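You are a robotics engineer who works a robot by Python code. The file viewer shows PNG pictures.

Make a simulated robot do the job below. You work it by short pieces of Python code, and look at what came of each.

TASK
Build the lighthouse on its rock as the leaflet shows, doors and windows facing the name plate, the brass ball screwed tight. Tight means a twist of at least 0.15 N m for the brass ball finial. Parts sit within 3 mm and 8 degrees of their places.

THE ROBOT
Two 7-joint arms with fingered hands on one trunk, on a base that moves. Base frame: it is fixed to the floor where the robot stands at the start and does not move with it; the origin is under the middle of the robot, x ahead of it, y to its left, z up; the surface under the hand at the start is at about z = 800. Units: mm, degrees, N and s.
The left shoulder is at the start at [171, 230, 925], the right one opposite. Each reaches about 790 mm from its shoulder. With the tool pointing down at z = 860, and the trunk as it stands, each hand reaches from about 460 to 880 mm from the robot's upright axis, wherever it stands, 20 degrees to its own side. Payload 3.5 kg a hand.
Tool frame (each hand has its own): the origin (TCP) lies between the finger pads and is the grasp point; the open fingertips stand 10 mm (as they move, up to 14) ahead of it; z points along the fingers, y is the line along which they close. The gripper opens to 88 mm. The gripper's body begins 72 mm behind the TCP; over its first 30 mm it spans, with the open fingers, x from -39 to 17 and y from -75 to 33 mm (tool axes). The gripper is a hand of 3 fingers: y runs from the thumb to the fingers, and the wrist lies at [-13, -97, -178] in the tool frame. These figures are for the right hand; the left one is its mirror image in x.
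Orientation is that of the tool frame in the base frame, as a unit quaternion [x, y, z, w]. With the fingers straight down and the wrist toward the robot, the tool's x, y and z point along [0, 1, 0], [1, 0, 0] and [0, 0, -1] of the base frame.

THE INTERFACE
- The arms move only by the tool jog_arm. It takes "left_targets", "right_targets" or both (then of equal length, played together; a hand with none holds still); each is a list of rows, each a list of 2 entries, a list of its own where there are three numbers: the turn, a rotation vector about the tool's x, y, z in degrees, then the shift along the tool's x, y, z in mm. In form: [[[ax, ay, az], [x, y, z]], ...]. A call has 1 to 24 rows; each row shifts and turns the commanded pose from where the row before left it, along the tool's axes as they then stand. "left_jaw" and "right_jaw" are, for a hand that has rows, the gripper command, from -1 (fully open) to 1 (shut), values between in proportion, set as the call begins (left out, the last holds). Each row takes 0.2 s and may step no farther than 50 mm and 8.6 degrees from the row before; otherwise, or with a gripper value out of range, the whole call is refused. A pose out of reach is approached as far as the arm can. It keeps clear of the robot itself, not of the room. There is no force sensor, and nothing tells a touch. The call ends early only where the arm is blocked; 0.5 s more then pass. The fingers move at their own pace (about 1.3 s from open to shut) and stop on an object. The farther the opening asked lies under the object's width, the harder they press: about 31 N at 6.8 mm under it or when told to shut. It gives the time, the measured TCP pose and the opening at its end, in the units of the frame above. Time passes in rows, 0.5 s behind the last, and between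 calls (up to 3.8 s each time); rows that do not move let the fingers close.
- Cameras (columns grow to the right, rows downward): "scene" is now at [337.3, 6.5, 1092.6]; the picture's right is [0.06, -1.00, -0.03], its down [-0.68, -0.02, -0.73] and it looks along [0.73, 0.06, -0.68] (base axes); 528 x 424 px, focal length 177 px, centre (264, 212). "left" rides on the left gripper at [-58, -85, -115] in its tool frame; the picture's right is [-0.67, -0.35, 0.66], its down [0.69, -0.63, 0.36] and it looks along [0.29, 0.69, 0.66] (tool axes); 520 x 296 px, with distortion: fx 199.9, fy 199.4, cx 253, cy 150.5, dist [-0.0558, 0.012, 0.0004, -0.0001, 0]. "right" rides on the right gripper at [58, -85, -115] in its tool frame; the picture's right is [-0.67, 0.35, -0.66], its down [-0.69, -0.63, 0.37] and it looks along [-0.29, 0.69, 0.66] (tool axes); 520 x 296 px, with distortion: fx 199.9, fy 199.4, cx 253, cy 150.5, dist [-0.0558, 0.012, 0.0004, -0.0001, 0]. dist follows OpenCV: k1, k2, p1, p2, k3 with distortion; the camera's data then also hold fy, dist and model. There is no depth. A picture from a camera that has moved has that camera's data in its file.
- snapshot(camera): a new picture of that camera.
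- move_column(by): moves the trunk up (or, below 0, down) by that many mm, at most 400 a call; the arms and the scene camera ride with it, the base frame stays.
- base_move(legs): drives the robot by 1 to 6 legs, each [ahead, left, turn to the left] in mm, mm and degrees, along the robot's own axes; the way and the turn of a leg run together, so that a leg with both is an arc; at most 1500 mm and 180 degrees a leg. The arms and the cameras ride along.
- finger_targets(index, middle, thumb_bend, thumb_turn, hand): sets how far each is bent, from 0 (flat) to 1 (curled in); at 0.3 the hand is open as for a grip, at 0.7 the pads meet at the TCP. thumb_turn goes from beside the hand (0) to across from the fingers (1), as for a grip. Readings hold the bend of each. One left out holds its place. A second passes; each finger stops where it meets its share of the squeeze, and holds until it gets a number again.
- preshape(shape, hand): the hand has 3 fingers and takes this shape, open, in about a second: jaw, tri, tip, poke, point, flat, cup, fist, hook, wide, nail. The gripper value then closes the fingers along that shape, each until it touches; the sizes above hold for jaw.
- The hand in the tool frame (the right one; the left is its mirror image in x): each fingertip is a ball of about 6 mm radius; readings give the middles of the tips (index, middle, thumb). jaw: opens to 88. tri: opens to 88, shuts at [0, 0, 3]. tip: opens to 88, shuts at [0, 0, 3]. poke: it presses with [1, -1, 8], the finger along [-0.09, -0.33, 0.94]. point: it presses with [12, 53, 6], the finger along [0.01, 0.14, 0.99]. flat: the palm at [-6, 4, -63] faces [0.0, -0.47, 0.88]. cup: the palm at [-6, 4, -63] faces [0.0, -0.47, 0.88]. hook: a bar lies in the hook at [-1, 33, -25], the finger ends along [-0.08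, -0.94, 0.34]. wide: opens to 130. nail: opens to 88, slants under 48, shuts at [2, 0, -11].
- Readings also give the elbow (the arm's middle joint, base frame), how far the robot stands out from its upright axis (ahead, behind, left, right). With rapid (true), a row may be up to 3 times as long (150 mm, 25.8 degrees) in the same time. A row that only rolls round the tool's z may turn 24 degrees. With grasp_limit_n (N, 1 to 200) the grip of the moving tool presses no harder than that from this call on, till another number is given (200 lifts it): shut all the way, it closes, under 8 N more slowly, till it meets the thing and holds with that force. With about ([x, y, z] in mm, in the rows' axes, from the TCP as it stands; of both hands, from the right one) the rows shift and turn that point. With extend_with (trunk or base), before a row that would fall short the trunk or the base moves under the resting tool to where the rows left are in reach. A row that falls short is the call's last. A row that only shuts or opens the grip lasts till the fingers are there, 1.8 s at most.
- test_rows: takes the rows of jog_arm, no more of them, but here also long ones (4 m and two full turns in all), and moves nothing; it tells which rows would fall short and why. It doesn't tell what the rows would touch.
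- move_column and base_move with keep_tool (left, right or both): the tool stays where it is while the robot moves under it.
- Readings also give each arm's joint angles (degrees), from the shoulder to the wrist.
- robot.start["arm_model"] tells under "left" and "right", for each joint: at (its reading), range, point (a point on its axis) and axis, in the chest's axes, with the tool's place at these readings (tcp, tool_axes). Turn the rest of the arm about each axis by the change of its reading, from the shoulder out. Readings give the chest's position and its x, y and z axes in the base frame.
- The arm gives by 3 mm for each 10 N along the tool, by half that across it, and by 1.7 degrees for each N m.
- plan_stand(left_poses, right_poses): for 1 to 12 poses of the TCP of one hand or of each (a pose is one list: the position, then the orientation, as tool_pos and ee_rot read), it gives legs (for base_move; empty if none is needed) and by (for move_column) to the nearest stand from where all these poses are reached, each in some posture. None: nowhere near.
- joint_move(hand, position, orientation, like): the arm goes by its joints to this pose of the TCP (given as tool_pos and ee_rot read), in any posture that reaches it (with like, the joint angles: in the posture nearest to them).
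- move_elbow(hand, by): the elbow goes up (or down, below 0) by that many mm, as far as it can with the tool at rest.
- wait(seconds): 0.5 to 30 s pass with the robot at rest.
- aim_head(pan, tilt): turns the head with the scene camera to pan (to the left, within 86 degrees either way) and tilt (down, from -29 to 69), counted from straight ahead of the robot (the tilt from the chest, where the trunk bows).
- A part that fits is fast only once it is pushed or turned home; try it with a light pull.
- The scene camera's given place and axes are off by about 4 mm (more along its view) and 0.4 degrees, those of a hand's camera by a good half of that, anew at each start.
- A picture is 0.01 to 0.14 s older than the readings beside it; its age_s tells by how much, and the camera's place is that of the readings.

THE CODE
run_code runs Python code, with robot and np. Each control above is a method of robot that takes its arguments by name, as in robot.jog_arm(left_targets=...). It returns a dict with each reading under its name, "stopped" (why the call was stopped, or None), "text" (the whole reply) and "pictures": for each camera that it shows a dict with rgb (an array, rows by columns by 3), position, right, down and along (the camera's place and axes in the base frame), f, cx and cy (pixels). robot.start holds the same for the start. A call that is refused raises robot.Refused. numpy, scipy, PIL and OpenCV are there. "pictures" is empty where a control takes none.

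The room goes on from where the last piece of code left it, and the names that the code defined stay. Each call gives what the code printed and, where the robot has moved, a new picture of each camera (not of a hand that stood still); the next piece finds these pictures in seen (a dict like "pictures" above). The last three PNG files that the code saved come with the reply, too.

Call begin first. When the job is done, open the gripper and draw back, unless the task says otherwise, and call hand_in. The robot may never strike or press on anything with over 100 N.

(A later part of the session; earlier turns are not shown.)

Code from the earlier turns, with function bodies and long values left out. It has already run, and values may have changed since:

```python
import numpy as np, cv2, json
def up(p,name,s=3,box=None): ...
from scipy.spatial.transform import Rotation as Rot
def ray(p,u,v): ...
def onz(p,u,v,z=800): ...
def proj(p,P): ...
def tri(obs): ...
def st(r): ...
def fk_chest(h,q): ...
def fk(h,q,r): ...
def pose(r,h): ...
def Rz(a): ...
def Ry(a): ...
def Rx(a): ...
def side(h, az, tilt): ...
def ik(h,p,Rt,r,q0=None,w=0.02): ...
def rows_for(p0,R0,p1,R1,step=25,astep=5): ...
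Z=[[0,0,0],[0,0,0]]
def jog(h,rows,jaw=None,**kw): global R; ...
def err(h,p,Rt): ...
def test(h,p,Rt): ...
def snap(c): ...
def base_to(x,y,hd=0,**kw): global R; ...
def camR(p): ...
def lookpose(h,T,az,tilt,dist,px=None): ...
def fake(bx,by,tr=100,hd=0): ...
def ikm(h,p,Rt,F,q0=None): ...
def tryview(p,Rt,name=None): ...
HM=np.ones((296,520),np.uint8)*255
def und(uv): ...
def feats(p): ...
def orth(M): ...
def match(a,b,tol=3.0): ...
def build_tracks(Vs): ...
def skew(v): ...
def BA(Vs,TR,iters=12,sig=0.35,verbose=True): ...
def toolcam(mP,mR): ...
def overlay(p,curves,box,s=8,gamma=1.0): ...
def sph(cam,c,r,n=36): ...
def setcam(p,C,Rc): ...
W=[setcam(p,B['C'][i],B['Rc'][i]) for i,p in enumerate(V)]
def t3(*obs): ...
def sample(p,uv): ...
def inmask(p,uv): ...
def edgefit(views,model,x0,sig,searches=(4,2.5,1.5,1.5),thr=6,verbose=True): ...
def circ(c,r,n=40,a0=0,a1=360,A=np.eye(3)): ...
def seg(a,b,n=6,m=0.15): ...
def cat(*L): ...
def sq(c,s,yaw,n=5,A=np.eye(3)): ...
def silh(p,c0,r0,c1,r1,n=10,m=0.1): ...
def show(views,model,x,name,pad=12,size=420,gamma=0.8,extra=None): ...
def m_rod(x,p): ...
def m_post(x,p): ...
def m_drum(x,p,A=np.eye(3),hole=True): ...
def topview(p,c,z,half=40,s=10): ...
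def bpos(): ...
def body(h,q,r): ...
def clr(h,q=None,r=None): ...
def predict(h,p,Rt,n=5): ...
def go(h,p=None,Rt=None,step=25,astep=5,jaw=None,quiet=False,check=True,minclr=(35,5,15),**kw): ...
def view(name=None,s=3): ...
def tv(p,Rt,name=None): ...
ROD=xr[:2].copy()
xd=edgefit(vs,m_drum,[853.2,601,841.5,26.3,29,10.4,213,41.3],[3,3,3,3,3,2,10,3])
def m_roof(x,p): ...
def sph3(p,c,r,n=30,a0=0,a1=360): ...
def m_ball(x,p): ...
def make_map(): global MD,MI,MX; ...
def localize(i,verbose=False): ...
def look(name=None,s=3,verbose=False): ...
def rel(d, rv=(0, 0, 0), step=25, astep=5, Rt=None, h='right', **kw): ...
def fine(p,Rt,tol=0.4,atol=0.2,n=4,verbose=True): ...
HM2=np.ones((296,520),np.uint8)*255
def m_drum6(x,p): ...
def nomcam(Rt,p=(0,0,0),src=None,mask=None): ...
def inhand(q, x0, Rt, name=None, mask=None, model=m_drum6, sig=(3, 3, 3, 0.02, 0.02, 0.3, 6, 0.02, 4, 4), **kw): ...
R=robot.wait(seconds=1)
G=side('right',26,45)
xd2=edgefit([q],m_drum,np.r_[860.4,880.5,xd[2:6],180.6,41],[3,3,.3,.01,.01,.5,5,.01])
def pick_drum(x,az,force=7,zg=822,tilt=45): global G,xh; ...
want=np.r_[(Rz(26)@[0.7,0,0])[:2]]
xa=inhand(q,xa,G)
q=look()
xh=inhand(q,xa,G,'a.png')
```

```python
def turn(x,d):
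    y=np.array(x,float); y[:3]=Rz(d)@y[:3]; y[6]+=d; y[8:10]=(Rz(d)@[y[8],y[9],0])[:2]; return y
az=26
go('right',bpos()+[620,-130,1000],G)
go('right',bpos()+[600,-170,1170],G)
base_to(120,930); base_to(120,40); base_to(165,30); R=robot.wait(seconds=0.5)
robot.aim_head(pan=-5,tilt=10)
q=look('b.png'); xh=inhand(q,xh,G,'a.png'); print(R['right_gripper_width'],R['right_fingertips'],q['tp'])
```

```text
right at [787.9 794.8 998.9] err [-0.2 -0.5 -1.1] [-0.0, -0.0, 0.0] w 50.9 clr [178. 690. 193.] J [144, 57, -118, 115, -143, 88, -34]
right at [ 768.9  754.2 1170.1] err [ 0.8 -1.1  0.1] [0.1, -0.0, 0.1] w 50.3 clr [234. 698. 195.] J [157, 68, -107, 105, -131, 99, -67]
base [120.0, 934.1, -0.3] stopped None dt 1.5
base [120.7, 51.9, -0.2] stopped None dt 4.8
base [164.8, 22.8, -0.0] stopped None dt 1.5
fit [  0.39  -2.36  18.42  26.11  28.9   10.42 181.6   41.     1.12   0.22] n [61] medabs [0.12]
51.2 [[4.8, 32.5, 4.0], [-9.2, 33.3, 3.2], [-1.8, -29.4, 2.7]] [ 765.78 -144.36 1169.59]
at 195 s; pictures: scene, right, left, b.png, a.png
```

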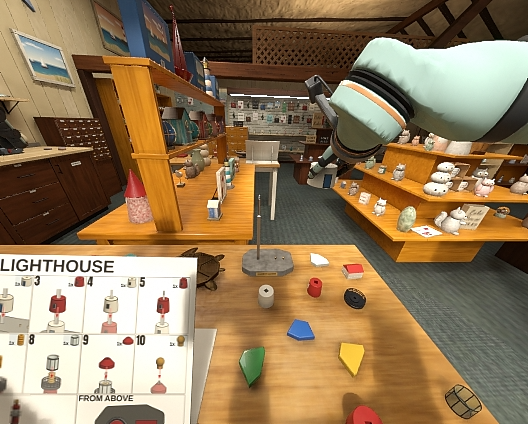

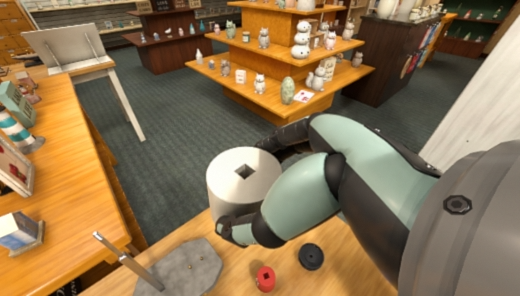

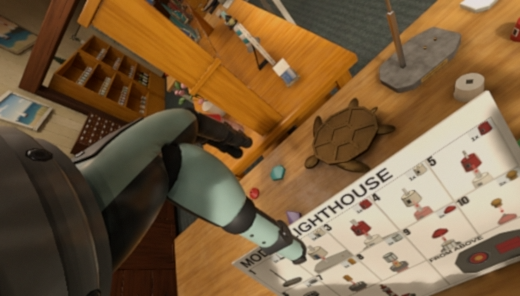

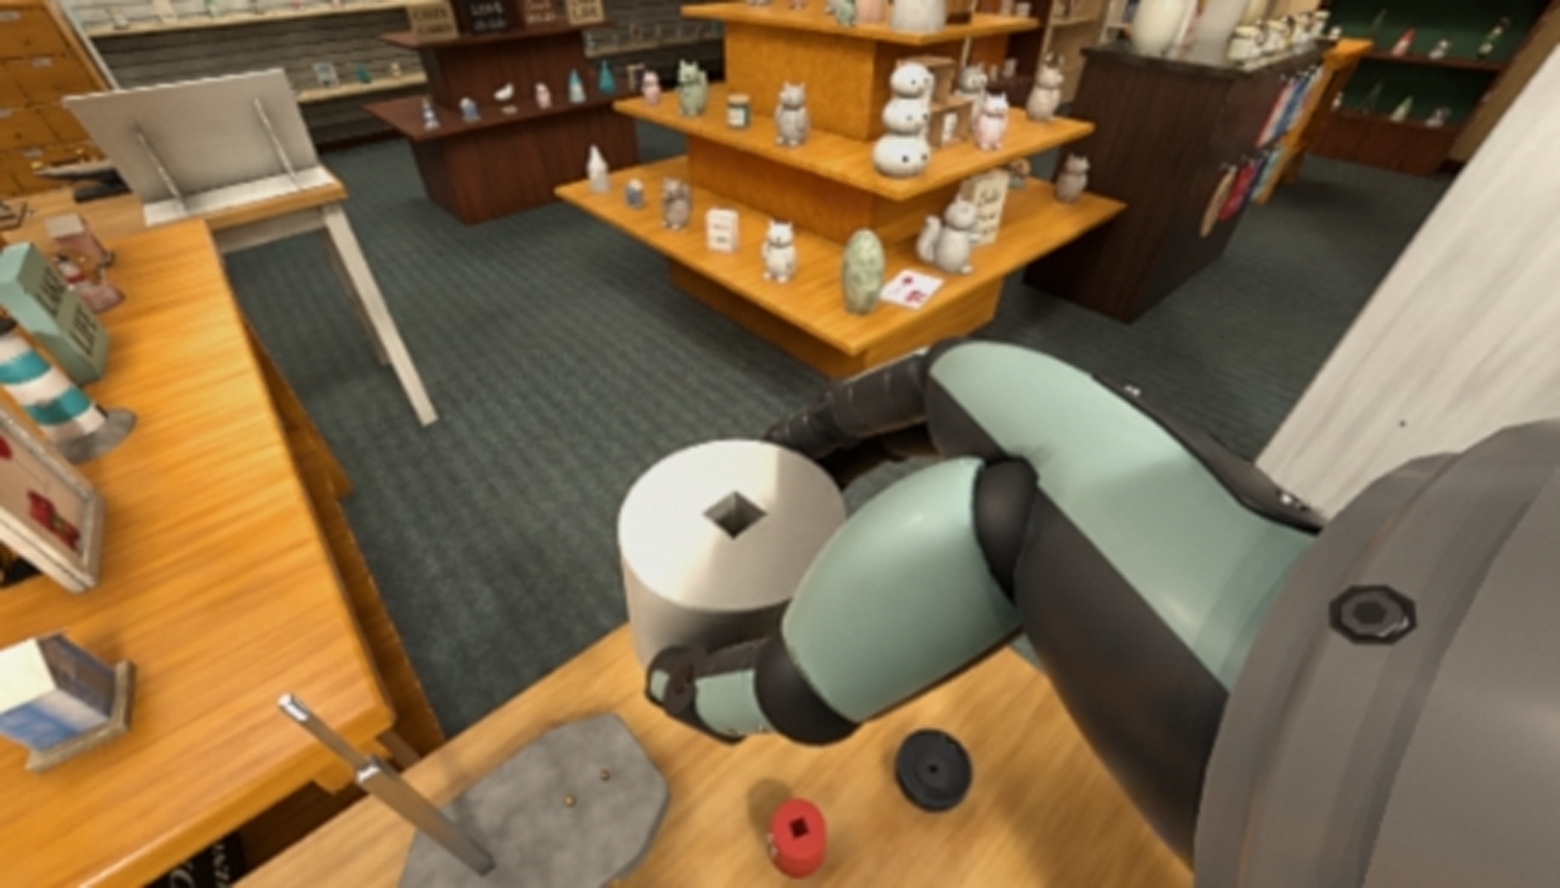

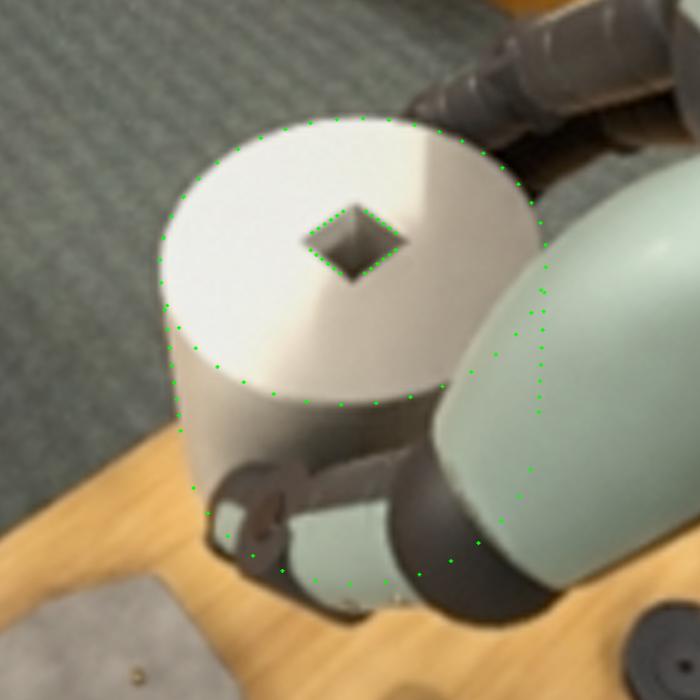

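```python
RYAW=-3.7
HELD={}
def set_held(x,Gx,model=m_drum6,sig=(3,3,3,.02,.02,.3,6,.02,4,4),mask=None):
    A=Rot.from_rotvec([x[8],x[9],0],degrees=True).as_matrix()@Rz(x[6])
    HELD.update(c=Gx.T@x[:3],A=Gx.T@A,x=np.array(x),model=model,sig=sig,mask=mask)
def held_x(Gx):
    x=HELD['x'].copy(); x[:3]=Gx@HELD['c']; A=Gx@HELD['A']; n=A[:,2]
    rv=np.cross([0,0,1],n); rv=rv/max(np.linalg.norm(rv),1e-9)*np.degrees(np.arccos(np.clip(n[2],-1,1)))
    Y=Rot.from_rotvec(rv,degrees=True).as_matrix().T@A; x[6]=np.degrees(np.arctan2(Y[1,0],Y[0,0]))%360; x[8:10]=rv[:2]; return x
def refit(q,name=None,verbose=False,**kw):
    x=inhand(q,held_x(q['tR']),q['tR'],name,mask=HELD['mask'],model=HELD['model'],sig=HELD['sig'],verbose=verbose,**kw); set_held(x,q['tR'],HELD['model'],HELD['sig'],HELD['mask']); return x
def toolfor(P,yaw):
    Rt=Rz(yaw)@HELD['A'].T; return np.array(P)-Rt@HELD['c'],Rt
def state(q,x,H=None):
    H=x[7] if H is None else H
    A=Rot.from_rotvec([x[8],x[9],0],degrees=True).as_matrix(); top=q['tp']+x[:3]; bot=top-A[:,2]*H
    print('v%d top %s bot %s ztop %.1f yaw %.1f tilt %s | hand c %s tcp %s'%(q['i'],top[:2]-ROD,bot[:2]-ROD,top[2],x[6],x[8:10],HELD['c'],q['tp']))
def align(ztop,yaw,n=2,tol=0.5,xy=None,**kw):
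    xy=ROD if xy is None else xy
    for k in range(n+1):
        q=look(); x=refit(q,**kw); state(q,x)
        p,Rt=toolfor(np.r_[xy,ztop],x[6] if yaw is None else yaw); d=p-q['tp']; rv=Rot.from_matrix(Rt@q['tR'].T).as_rotvec(degrees=True)
        if k==n or (np.linalg.norm(d[:2])<tol and abs(d[2])<1.5 and np.linalg.norm(rv)<0.6): break
        rel(d,rv,Rt=q['tR'],step=5)
    return q,x
set_held(xh,G)
YD=180+RYAW
p,Rt=toolfor(np.r_[ROD,1125],YD); print(p); go('right',p+[-30,-20,10],Rt); go('right',p,Rt)
q,x=align(1120,YD)
show([q],m_post,np.r_[ROD,9.8,RYAW],'a.png',size=700,pad=40); up(snap('scene'),'b.png',6,(200,140,340,300)); up(snap('left'),'c.png',3)
```

```text
[ 897.41  -20.92 1106.54]
right at [ 867.3  -40.2 1119. ] err [-0.11  0.72  2.46] [0.2, -0.2, -0.0] w 49.0 clr [151. 122. 193.] J [144, 39, -107, 74, -132, 96, -62]
right at [ 895.7  -20.8 1105.6] err [-1.71  0.12 -0.94] [0.1, 0.1, -0.2] w 49.0 clr [146.  91. 192.] J [141, 32, -106, 63, -131, 94, -65]
v58 top [-1.88 -0.83] bot [-0.76 -0.05] ztop 1123.3 yaw 175.8 tilt [ 1.09 -1.56] | hand c [ 12.14   2.61 -13.85] tcp [ 895.88  -21.26 1104.9 ]
v59 top [0.59 0.52] bot [ 0.4  -0.49] ztop 1120.0 yaw 176.4 tilt [-1.42  0.27] | hand c [ 12.09   2.01 -13.54] tcp [ 897.86  -20.98 1101.83]
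v60 top [-0.46 -0.41] bot [-0.51 -0.31] ztop 1121.0 yaw 176.8 tilt [0.14 0.07] | hand c [ 12.08   1.98 -13.56] tcp [ 896.88  -21.45 1102.82]
at 200 s; pictures: scene, right, a.png, b.png, c.png
```

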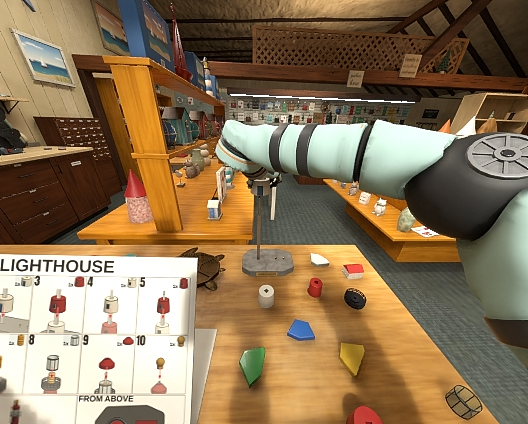

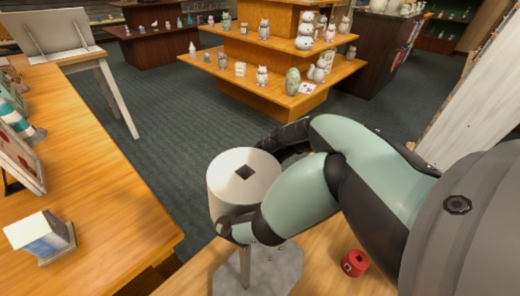

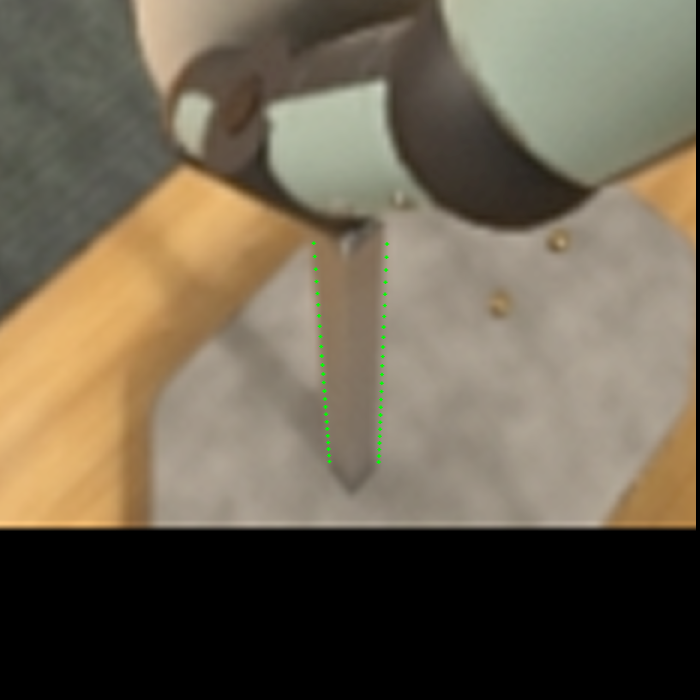

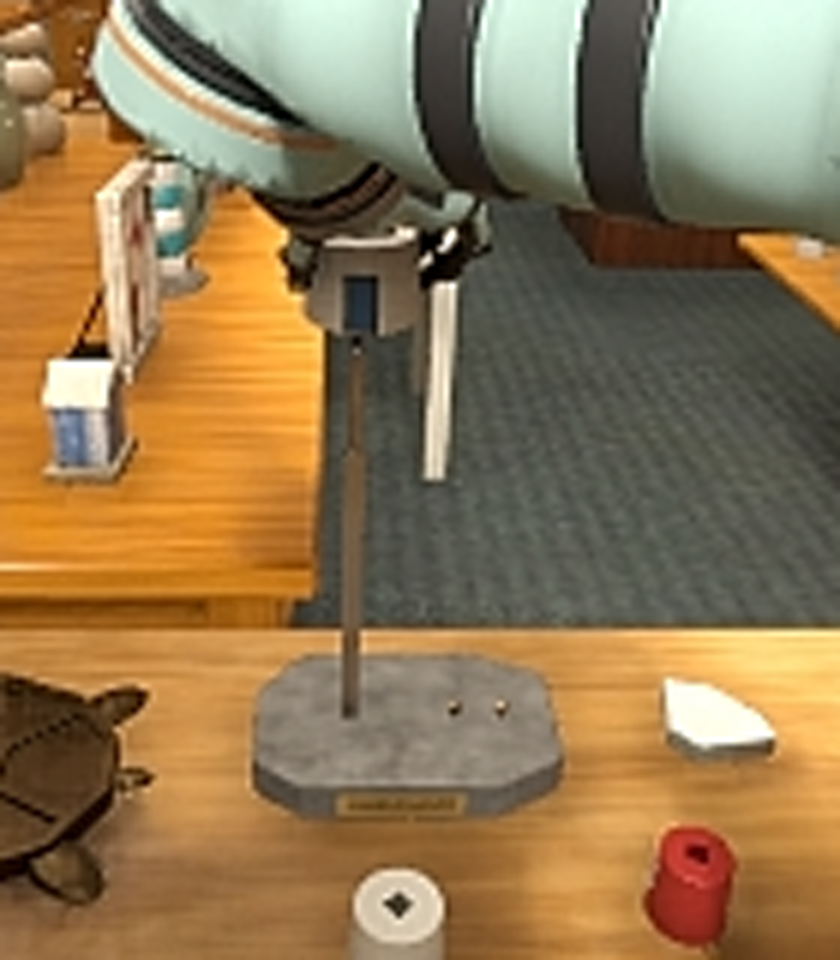

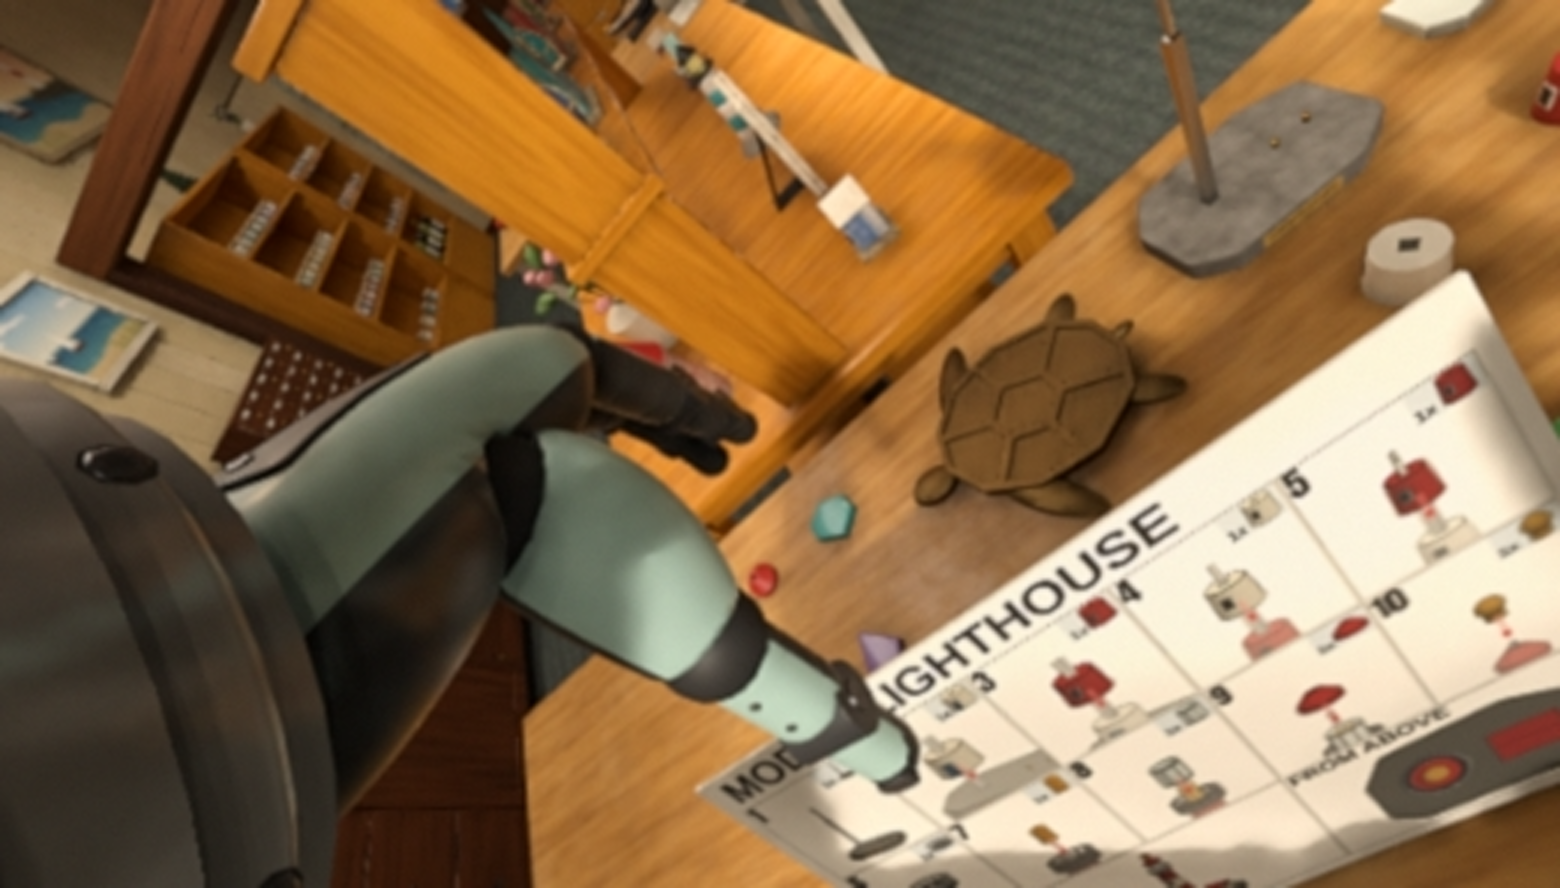

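```python
def down(dz,step=3,d=(0,0),name=None,**kw):
    rel([d[0],d[1],-dz],Rt=W[-1]['tR'],step=step)
    if R['stopped']: print('STOP',R['stopped'])
    q=look(); x=refit(q,name,**kw); state(q,x); return q,x
q,x=down(18,d=(0.4,0.3))
q,x=down(25,5)
q,x=down(28,5)
q,x=align(1046,YD,n=1)
show([q],m_rod,np.r_[ROD,3],'a.png',size=700,pad=30); print(R['right_gripper_width'],R['right_fingertips'])
```

```text
v61 top [-0.38  0.35] bot [-0.41  0.39] ztop 1103.4 yaw 176.8 tilt [0.06 0.05] | hand c [ 12.08   1.91 -13.66] tcp [ 897.05  -20.76 1085.14]
v62 top [ 0.42 -0.58] bot [ 0.37 -0.52] ztop 1078.0 yaw 176.5 tilt [0.09 0.08] | hand c [ 12.07   1.96 -13.63] tcp [ 897.81  -21.65 1059.83]
v63 top [ 0.98 -1.42] bot [ 0.97 -0.92] ztop 1050.3 yaw 174.7 tilt [0.7  0.01] | hand c [ 12.38   2.15 -13.75] tcp [ 898.16  -22.35 1031.74]
v64 top [ 1.15 -1.51] bot [ 1.25 -1.09] ztop 1049.9 yaw 176.2 tilt [ 0.59 -0.13] | hand c [ 12.32   2.3  -13.52] tcp [ 898.19  -22.35 1031.59]
v65 top [-1.48  0.29] bot [-1.57  0.14] ztop 1046.2 yaw 174.4 tilt [-0.21  0.12] | hand c [ 12.02   2.13 -13.69] tcp [ 895.89  -20.75 1027.96]
49.6 [[5.1, 33.1, 3.0], [-9.2, 33.3, 3.2], [-0.9, -28.3, 2.9]]
at 205 s; pictures: scene, right, a.png
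```

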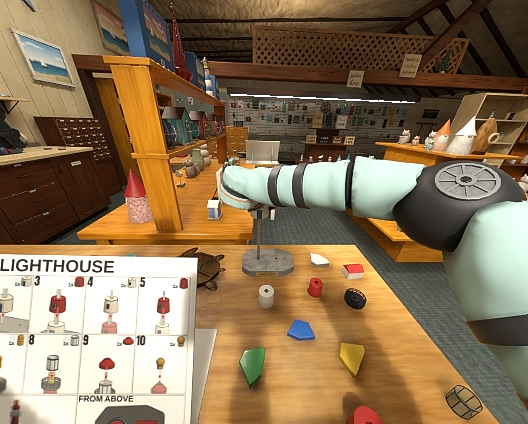

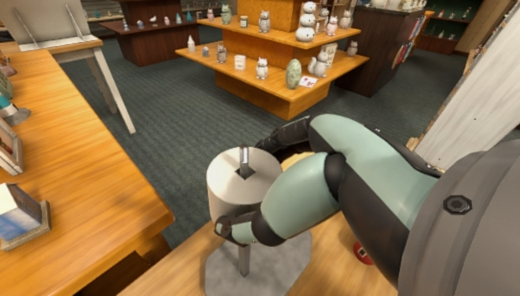

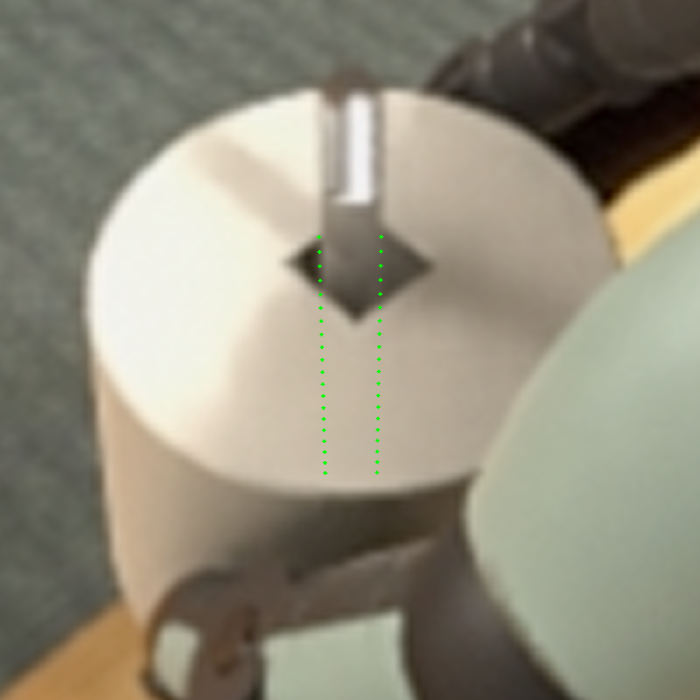

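```python
def m_thread(x,p,z0=1045):
    v=p['position']-[x[0],x[1],0]; a=np.degrees(np.arctan2(v[1],v[0]))
    return cat(circ([x[0],x[1],x[2]],2.9,7,a-40,a+40),silh(p,[x[0],x[1],z0],2.9,[x[0],x[1],1065],2.9,8,0.0),sph3(p,[x[0],x[1],x[3]],2.9,8,-60,60))
vs=[W[i] for i in (1,2,3,11)]
xt=edgefit(vs,m_thread,np.r_[ROD,1057.5,1066],[.3,.3,3,3],(2,1.5,1)); show(vs+[q],m_thread,xt,'a.png',pad=5,size=340)
def rodmask(q,ztop,base):
    m=base.copy(); 
    for z0,z1,r in((ztop,1071,4.2),(ztop,1001,8.2)):
        if z0<z1:
            zs=np.linspace(z0+r*0.7,max(z1,z0+r*0.7),40)
            for z in zs: cv2.fillConvexPoly(m,np.round(sph(q,np.r_[ROD,z],r,12)).astype(np.int32),0)
    return m
def refit(q,name=None,verbose=False,**kw):
    x0=held_x(q['tR']); base=HM2 if HELD['mask'] is None else HELD['mask']
    top=q['tp']+x0[:3]
    m=rodmask(q,top[2],base) if np.linalg.norm(top[:2]-ROD)<6 and top[2]<1071 else base
    x=inhand(q,x0,q['tR'],name,mask=m,model=HELD['model'],sig=HELD['sig'],verbose=verbose,**kw); set_held(x,q['tR'],HELD['model'],HELD['sig'],HELD['mask']); return x
x=refit(q,'b.png',verbose=True); state(q,x)
qq=dict(q); qq['mask']=None
xt2=edgefit([qq],lambda x,p:m_thread(x,p,1050),xt,[3,3,.05,.05],(2,1.5,1)); print('rod seen at',xt2[:2]-ROD)
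```

```text
fit [ 897.61  -22.88 1057.69 1066.1 ] n [30, 30, 22, 31] medabs [0.37, 0.25, 0.23, 0.25]
fit [  0.18  -1.91  18.17  26.1   28.91  10.32 175.88  41.    -0.3   -0.06] n [50] medabs [0.12]
v65 top [-1.47  0.28] bot [-1.43  0.06] ztop 1046.1 yaw 175.9 tilt [-0.3  -0.06] | hand c [ 11.98   2.15 -13.63] tcp [ 895.89  -20.75 1027.96]
fit [ 896.48  -22.15 1057.69 1066.1 ] n [24] medabs [0.11]
rod seen at [-1.06  0.78]
at 205 s; pictures: a.png, b.png
```

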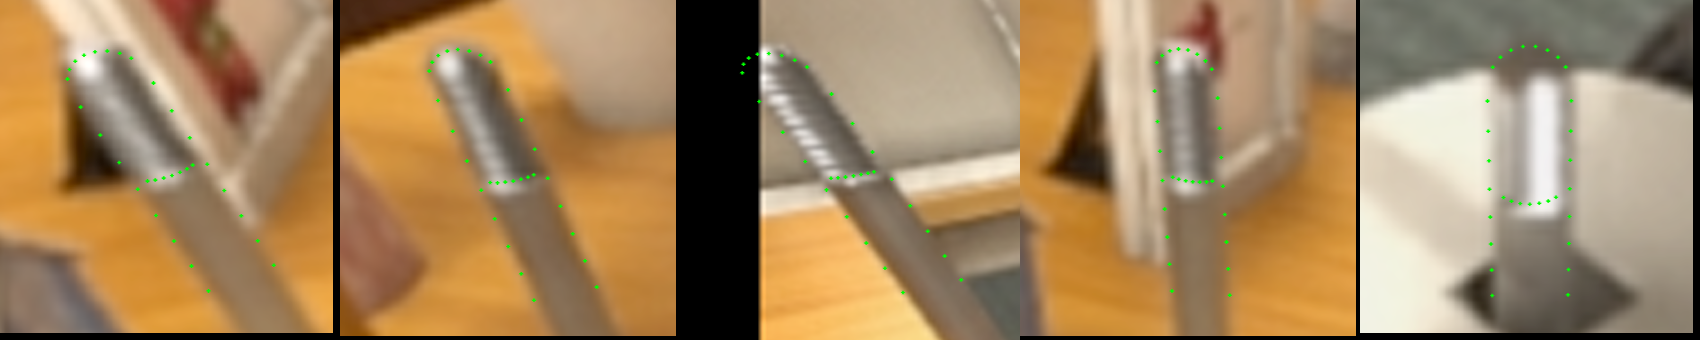

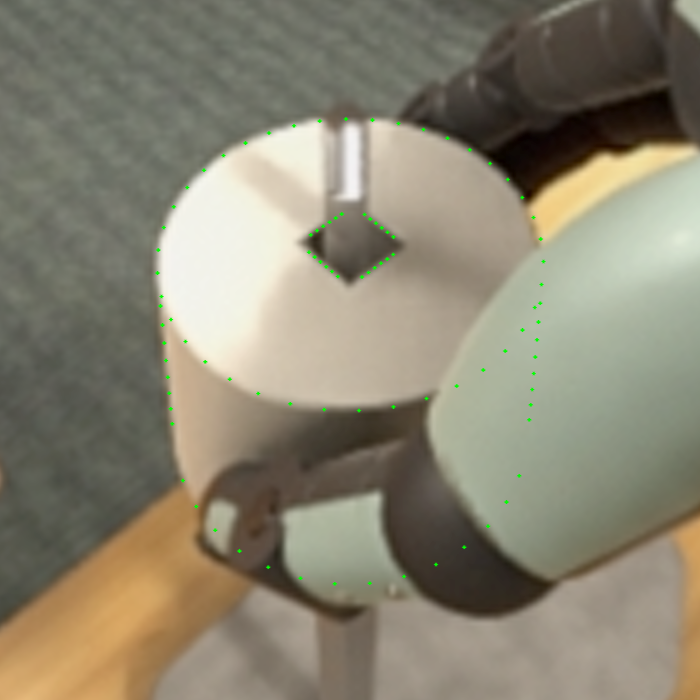

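```python
def rodseen(q,ztop):
    qq=dict(q); qq['mask']=None
    return edgefit([qq],lambda x,p:m_thread(x,p,min(1060,max(1010,ztop+5))),np.r_[ROD,xt[2:]],[3,3,.05,.05],(2.5,1.5,1),verbose=False)[:2]-ROD
q,x=down(4,2,d=(0.3,0.4))
for k in range(4):
    q,x=down(4,2); print('   rod seen',rodseen(q,q['tp'][2]+x[2]),R['right_gripper_width'])
refit(q,'a.png')
```

```text
v66 top [-0.51  1.35] bot [-0.64  1.22] ztop 1041.5 yaw 175.2 tilt [-0.19  0.19] | hand c [ 12.     2.28 -13.5 ] tcp [ 896.7   -19.59 1023.42]
v67 top [-0.45  1.43] bot [-0.58  0.92] ztop 1036.8 yaw 175.7 tilt [-0.72  0.19] | hand c [ 12.05   2.25 -13.45] tcp [ 896.7   -19.58 1018.72]
   rod seen [-0.06  0.01] 50.0
v68 top [-0.97  1.1 ] bot [-0.86  0.61] ztop 1034.7 yaw 176.4 tilt [-0.68 -0.15] | hand c [ 11.85   2.46 -13.35] tcp [ 896.19  -19.66 1016.84]
   rod seen [-0.52  0.36] 50.0
v69 top [0.07 1.08] bot [0.05 0.52] ztop 1029.4 yaw 176.3 tilt [-0.78  0.02] | hand c [ 11.83   2.48 -13.27] tcp [ 897.18  -19.69 1011.63]
   rod seen [0.16 0.3 ] 50.1
v70 top [-0.6   1.17] bot [-0.46  0.76] ztop 1025.7 yaw 176.0 tilt [-0.58 -0.2 ] | hand c [ 11.77   2.43 -13.55] tcp [ 896.75  -19.57 1007.74]
   rod seen [-0.47  0.83] 50.1
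at 209 s; pictures: scene, right, a.png
```

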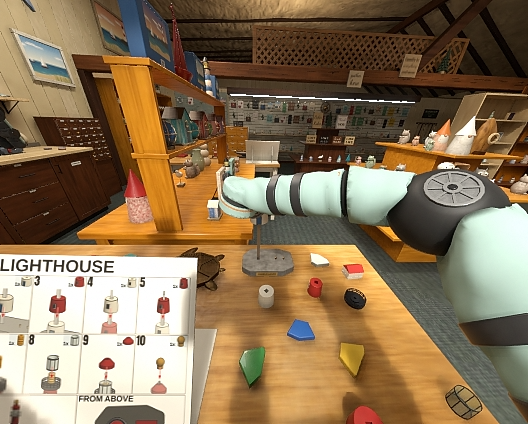

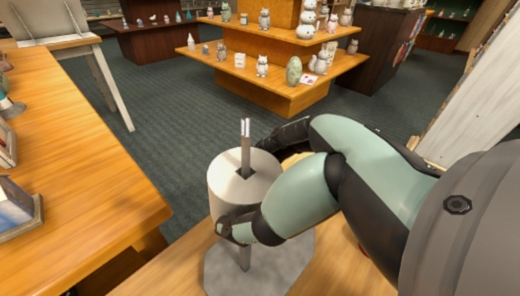

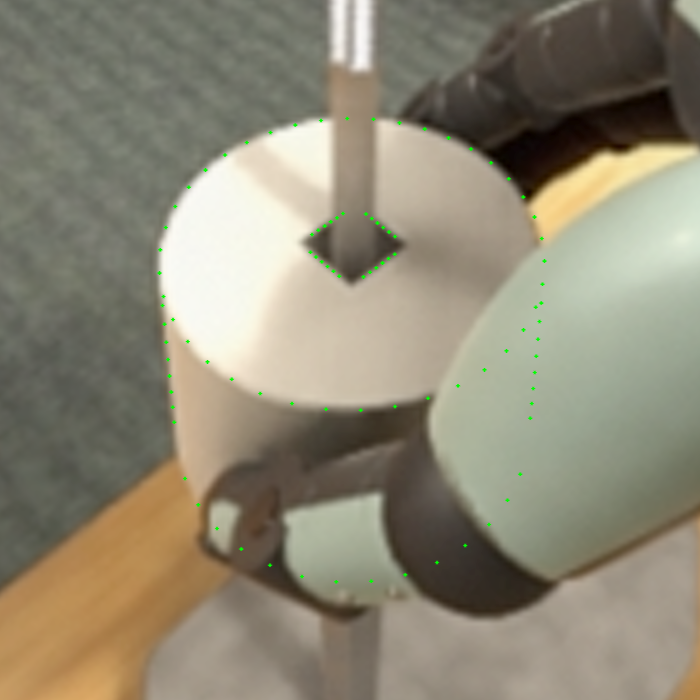

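```python
def slide(zend,stepmm=24,spd=4):
    q=W[-1]; x=held_x(q['tR']); c0=HELD['c'].copy()
    while True:
        zt=q['tp'][2]+x[2]; dz=min(stepmm,zt-zend)
        if dz<1.5: break
        # move the hand so the part returns to its first place in the fingers
        dc=q['tR']@(HELD['c']-c0); d=np.clip(0.5*dc[:2],-0.6,0.6)
        q,x=down(dz,spd,d=d)
        dc=q['tR']@(HELD['c']-c0)
        if R['stopped'] or dc[2]>2.0 or np.linalg.norm(dc[:2])>2.5: print('HALT',dc); break
    return q,x
q,x=down(15,3,d=(0.2,-0.4))
q,x=slide(873)
refit(q,'a.png'); print(clr('right'),R['right_joint angles'])
```

```text
v71 top [0.25 0.2 ] bot [-0.11  0.36] ztop 1010.4 yaw 175.1 tilt [0.22 0.5 ] | hand c [ 12.06   2.55 -13.53] tcp [897.34 -20.51 992.24]
v72 top [-0.53  1.15] bot [-0.85  0.85] ztop 986.8 yaw 174.8 tilt [-0.42  0.44] | hand c [ 11.86   2.61 -13.26] tcp [896.52 -19.52 968.98]
v73 top [-0.4   1.58] bot [0.06 1.5 ] ztop 964.0 yaw 175.8 tilt [-0.11 -0.63] | hand c [ 11.45   2.91 -13.51] tcp [897.   -18.62 946.3 ]
v74 top [0.1 1.5] bot [-0.26  1.12] ztop 938.5 yaw 175.9 tilt [-0.52  0.51] | hand c [ 11.74   2.77 -13.2 ] tcp [897.13 -18.99 920.82]
v75 top [-0.33  1.15] bot [-0.25  1.06] ztop 914.7 yaw 176.0 tilt [-0.13 -0.12] | hand c [ 11.44   2.8  -13.4 ] tcp [897.02 -19.17 897.07]
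v76 top [0.73 0.23] bot [0.72 0.1 ] ztop 891.1 yaw 175.6 tilt [-0.19  0.01] | hand c [ 11.7    2.47 -13.3 ] tcp [897.96 -20.49 873.32]
code51:12: RuntimeWarning: invalid value encountered in cast
  for z in zs: cv2.fillConvexPoly(m,np.round(sph(q,np.r_[ROD,z],r,12)).astype(np.int32),0)
v77 top [-0.15  0.86] bot [-0.25  0.79] ztop 872.7 yaw 175.6 tilt [-0.09  0.15] | hand c [ 12.3    2.35 -13.27] tcp [896.71 -20.17 854.57]
[96. 42. 83.] [119.5, 26.2, -112.6, 71.5, -145.8, 84.2, -35.3]
at 221 s; pictures: scene, right, a.png
```

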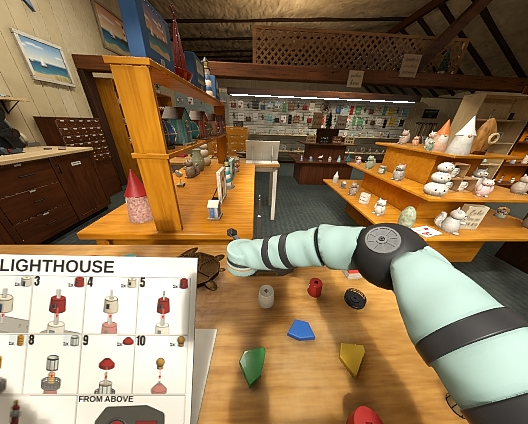

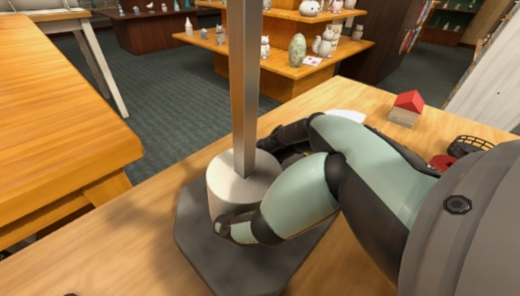

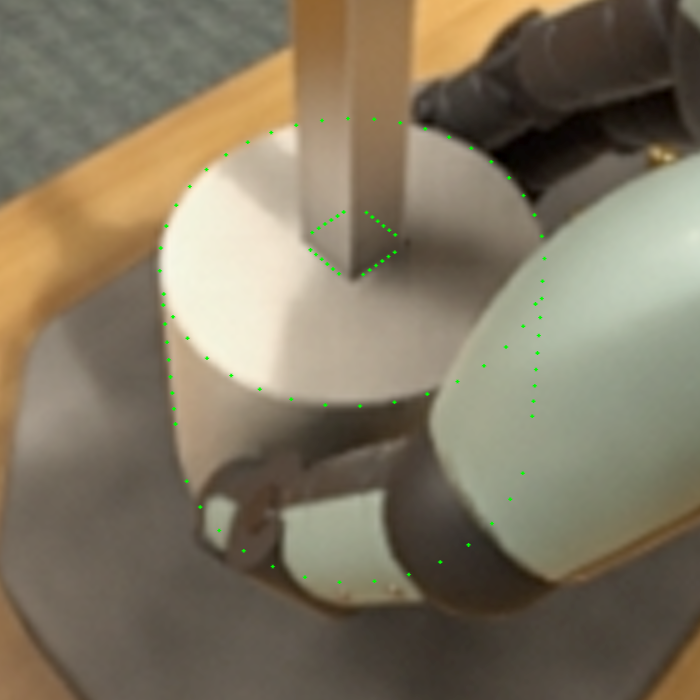

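```python
import warnings; warnings.filterwarnings('ignore')
q,x=down(5,2); q,x=down(2.5,1.3)
def release(back=90):
    jog('right',[Z,Z],jaw=-1); print('w',R['right_gripper_width'],R['right_fingertips'])
    jog('right',[[[0,0,0],[0,0,-back/9]]]*9)
release()
q=look('a.png')
xx=edgefit([q],lambda x,p:m_drum(x,p,hole=False),np.r_[ROD,866,xd[3:6],YD,41],[2,2,3,.02,.02,.1,.1,.02]); show([q],m_drum,xx,'b.png',size=700)
```

```text
v78 top [0.88 1.03] bot [0.57 0.97] ztop 868.5 yaw 175.5 tilt [-0.1   0.43] | hand c [ 12.35   2.48 -13.09] tcp [897.53 -19.92 850.49]
v79 top [0.57 0.4 ] bot [0.03 0.38] ztop 867.2 yaw 171.5 tilt [-0.02  0.76] | hand c [ 12.48   2.71 -13.19] tcp [897.14 -20.35 848.98]
w 82.5 [[4.6, 49.1, 2.3], [-9.6, 50.0, 4.4], [-0.1, -50.1, 0.5]]
fit [897.83 -23.27 867.64  26.11  28.91  10.07 176.3   41.  ] n [63] medabs [0.12]
at 230 s; pictures: scene, right, a.png, b.png
```

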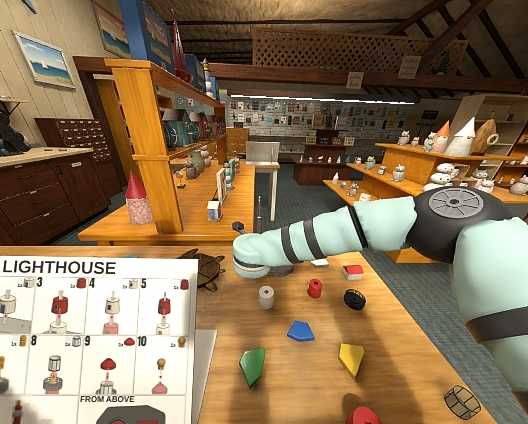

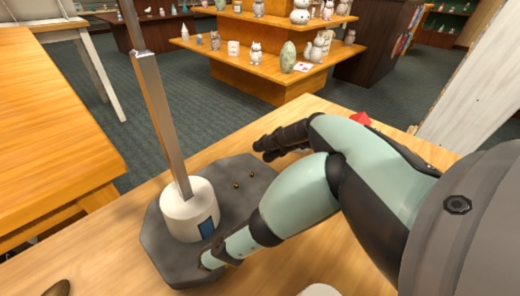

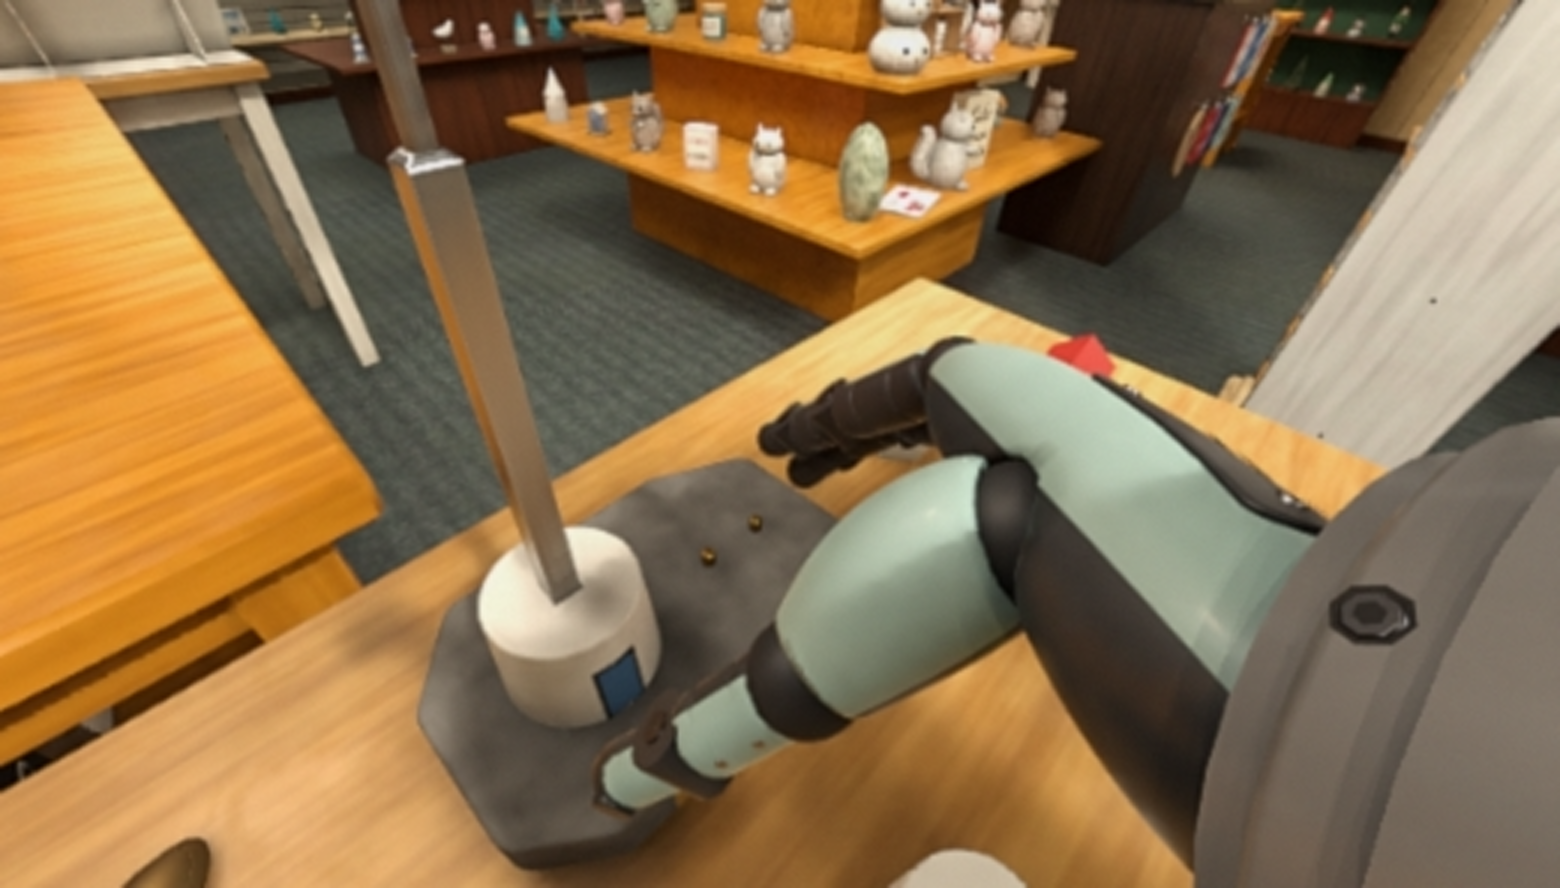

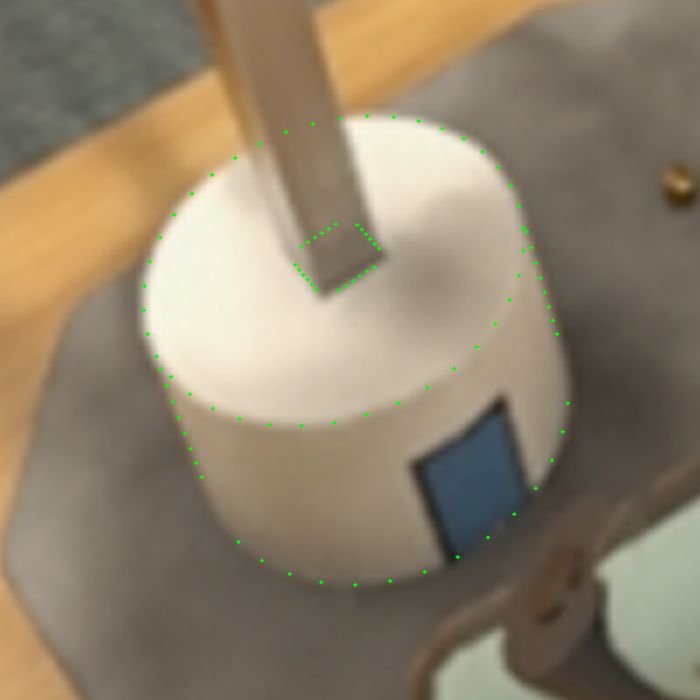

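```python
go('right',[780,-90,1000],side('right',20,55))
base_to(-60,-70); R=robot.wait(seconds=0.5)
robot.aim_head(pan=-15,tilt=30)
go('right',[500,-250,930],side('right',-20,90)); q1=look('a.png')
go('right',[530,-240,900],side('right',-25,90)); q2=look('b.png')
print(tri([(q1,*proj(q1,[494,-182,841])[0]),(q2,*proj(q2,[494,-182,841])[0])]),proj(q1,[494,-182,841])*3,proj(q2,[494,-182,841])*3)
```

```text
right at [780.7 -90.1 998.6] err [ 0.7 -0.1 -1.4] [0.1, -0.1, 0.6] w 82.5 clr [102. 151. 194.] J [142, 51, -111, 106, -135, 99, -47]
base [-56.0, -65.2, 0.3] stopped None dt 2.4
right at [ 499.8 -248.9  930.7] err [-0.2  1.1  0.7] [0.0, 0.1, -0.1] w 82.5 clr [229. 323. 189.] J [136, 43, -120, 82, -108, 127, -66]
right at [ 528.6 -240.6  899.3] err [-1.4 -0.6 -0.7] [-0.1, -0.1, 0.3] w 82.5 clr [204. 291. 156.] J [130, 36, -121, 70, -107, 127, -66]
(array([ 494., -182.,  841.]), array([0., 0.])) [[530.   856.09]] [[689.83 830.04]]
at 239 s; pictures: scene, right, left, a.png, b.png
```

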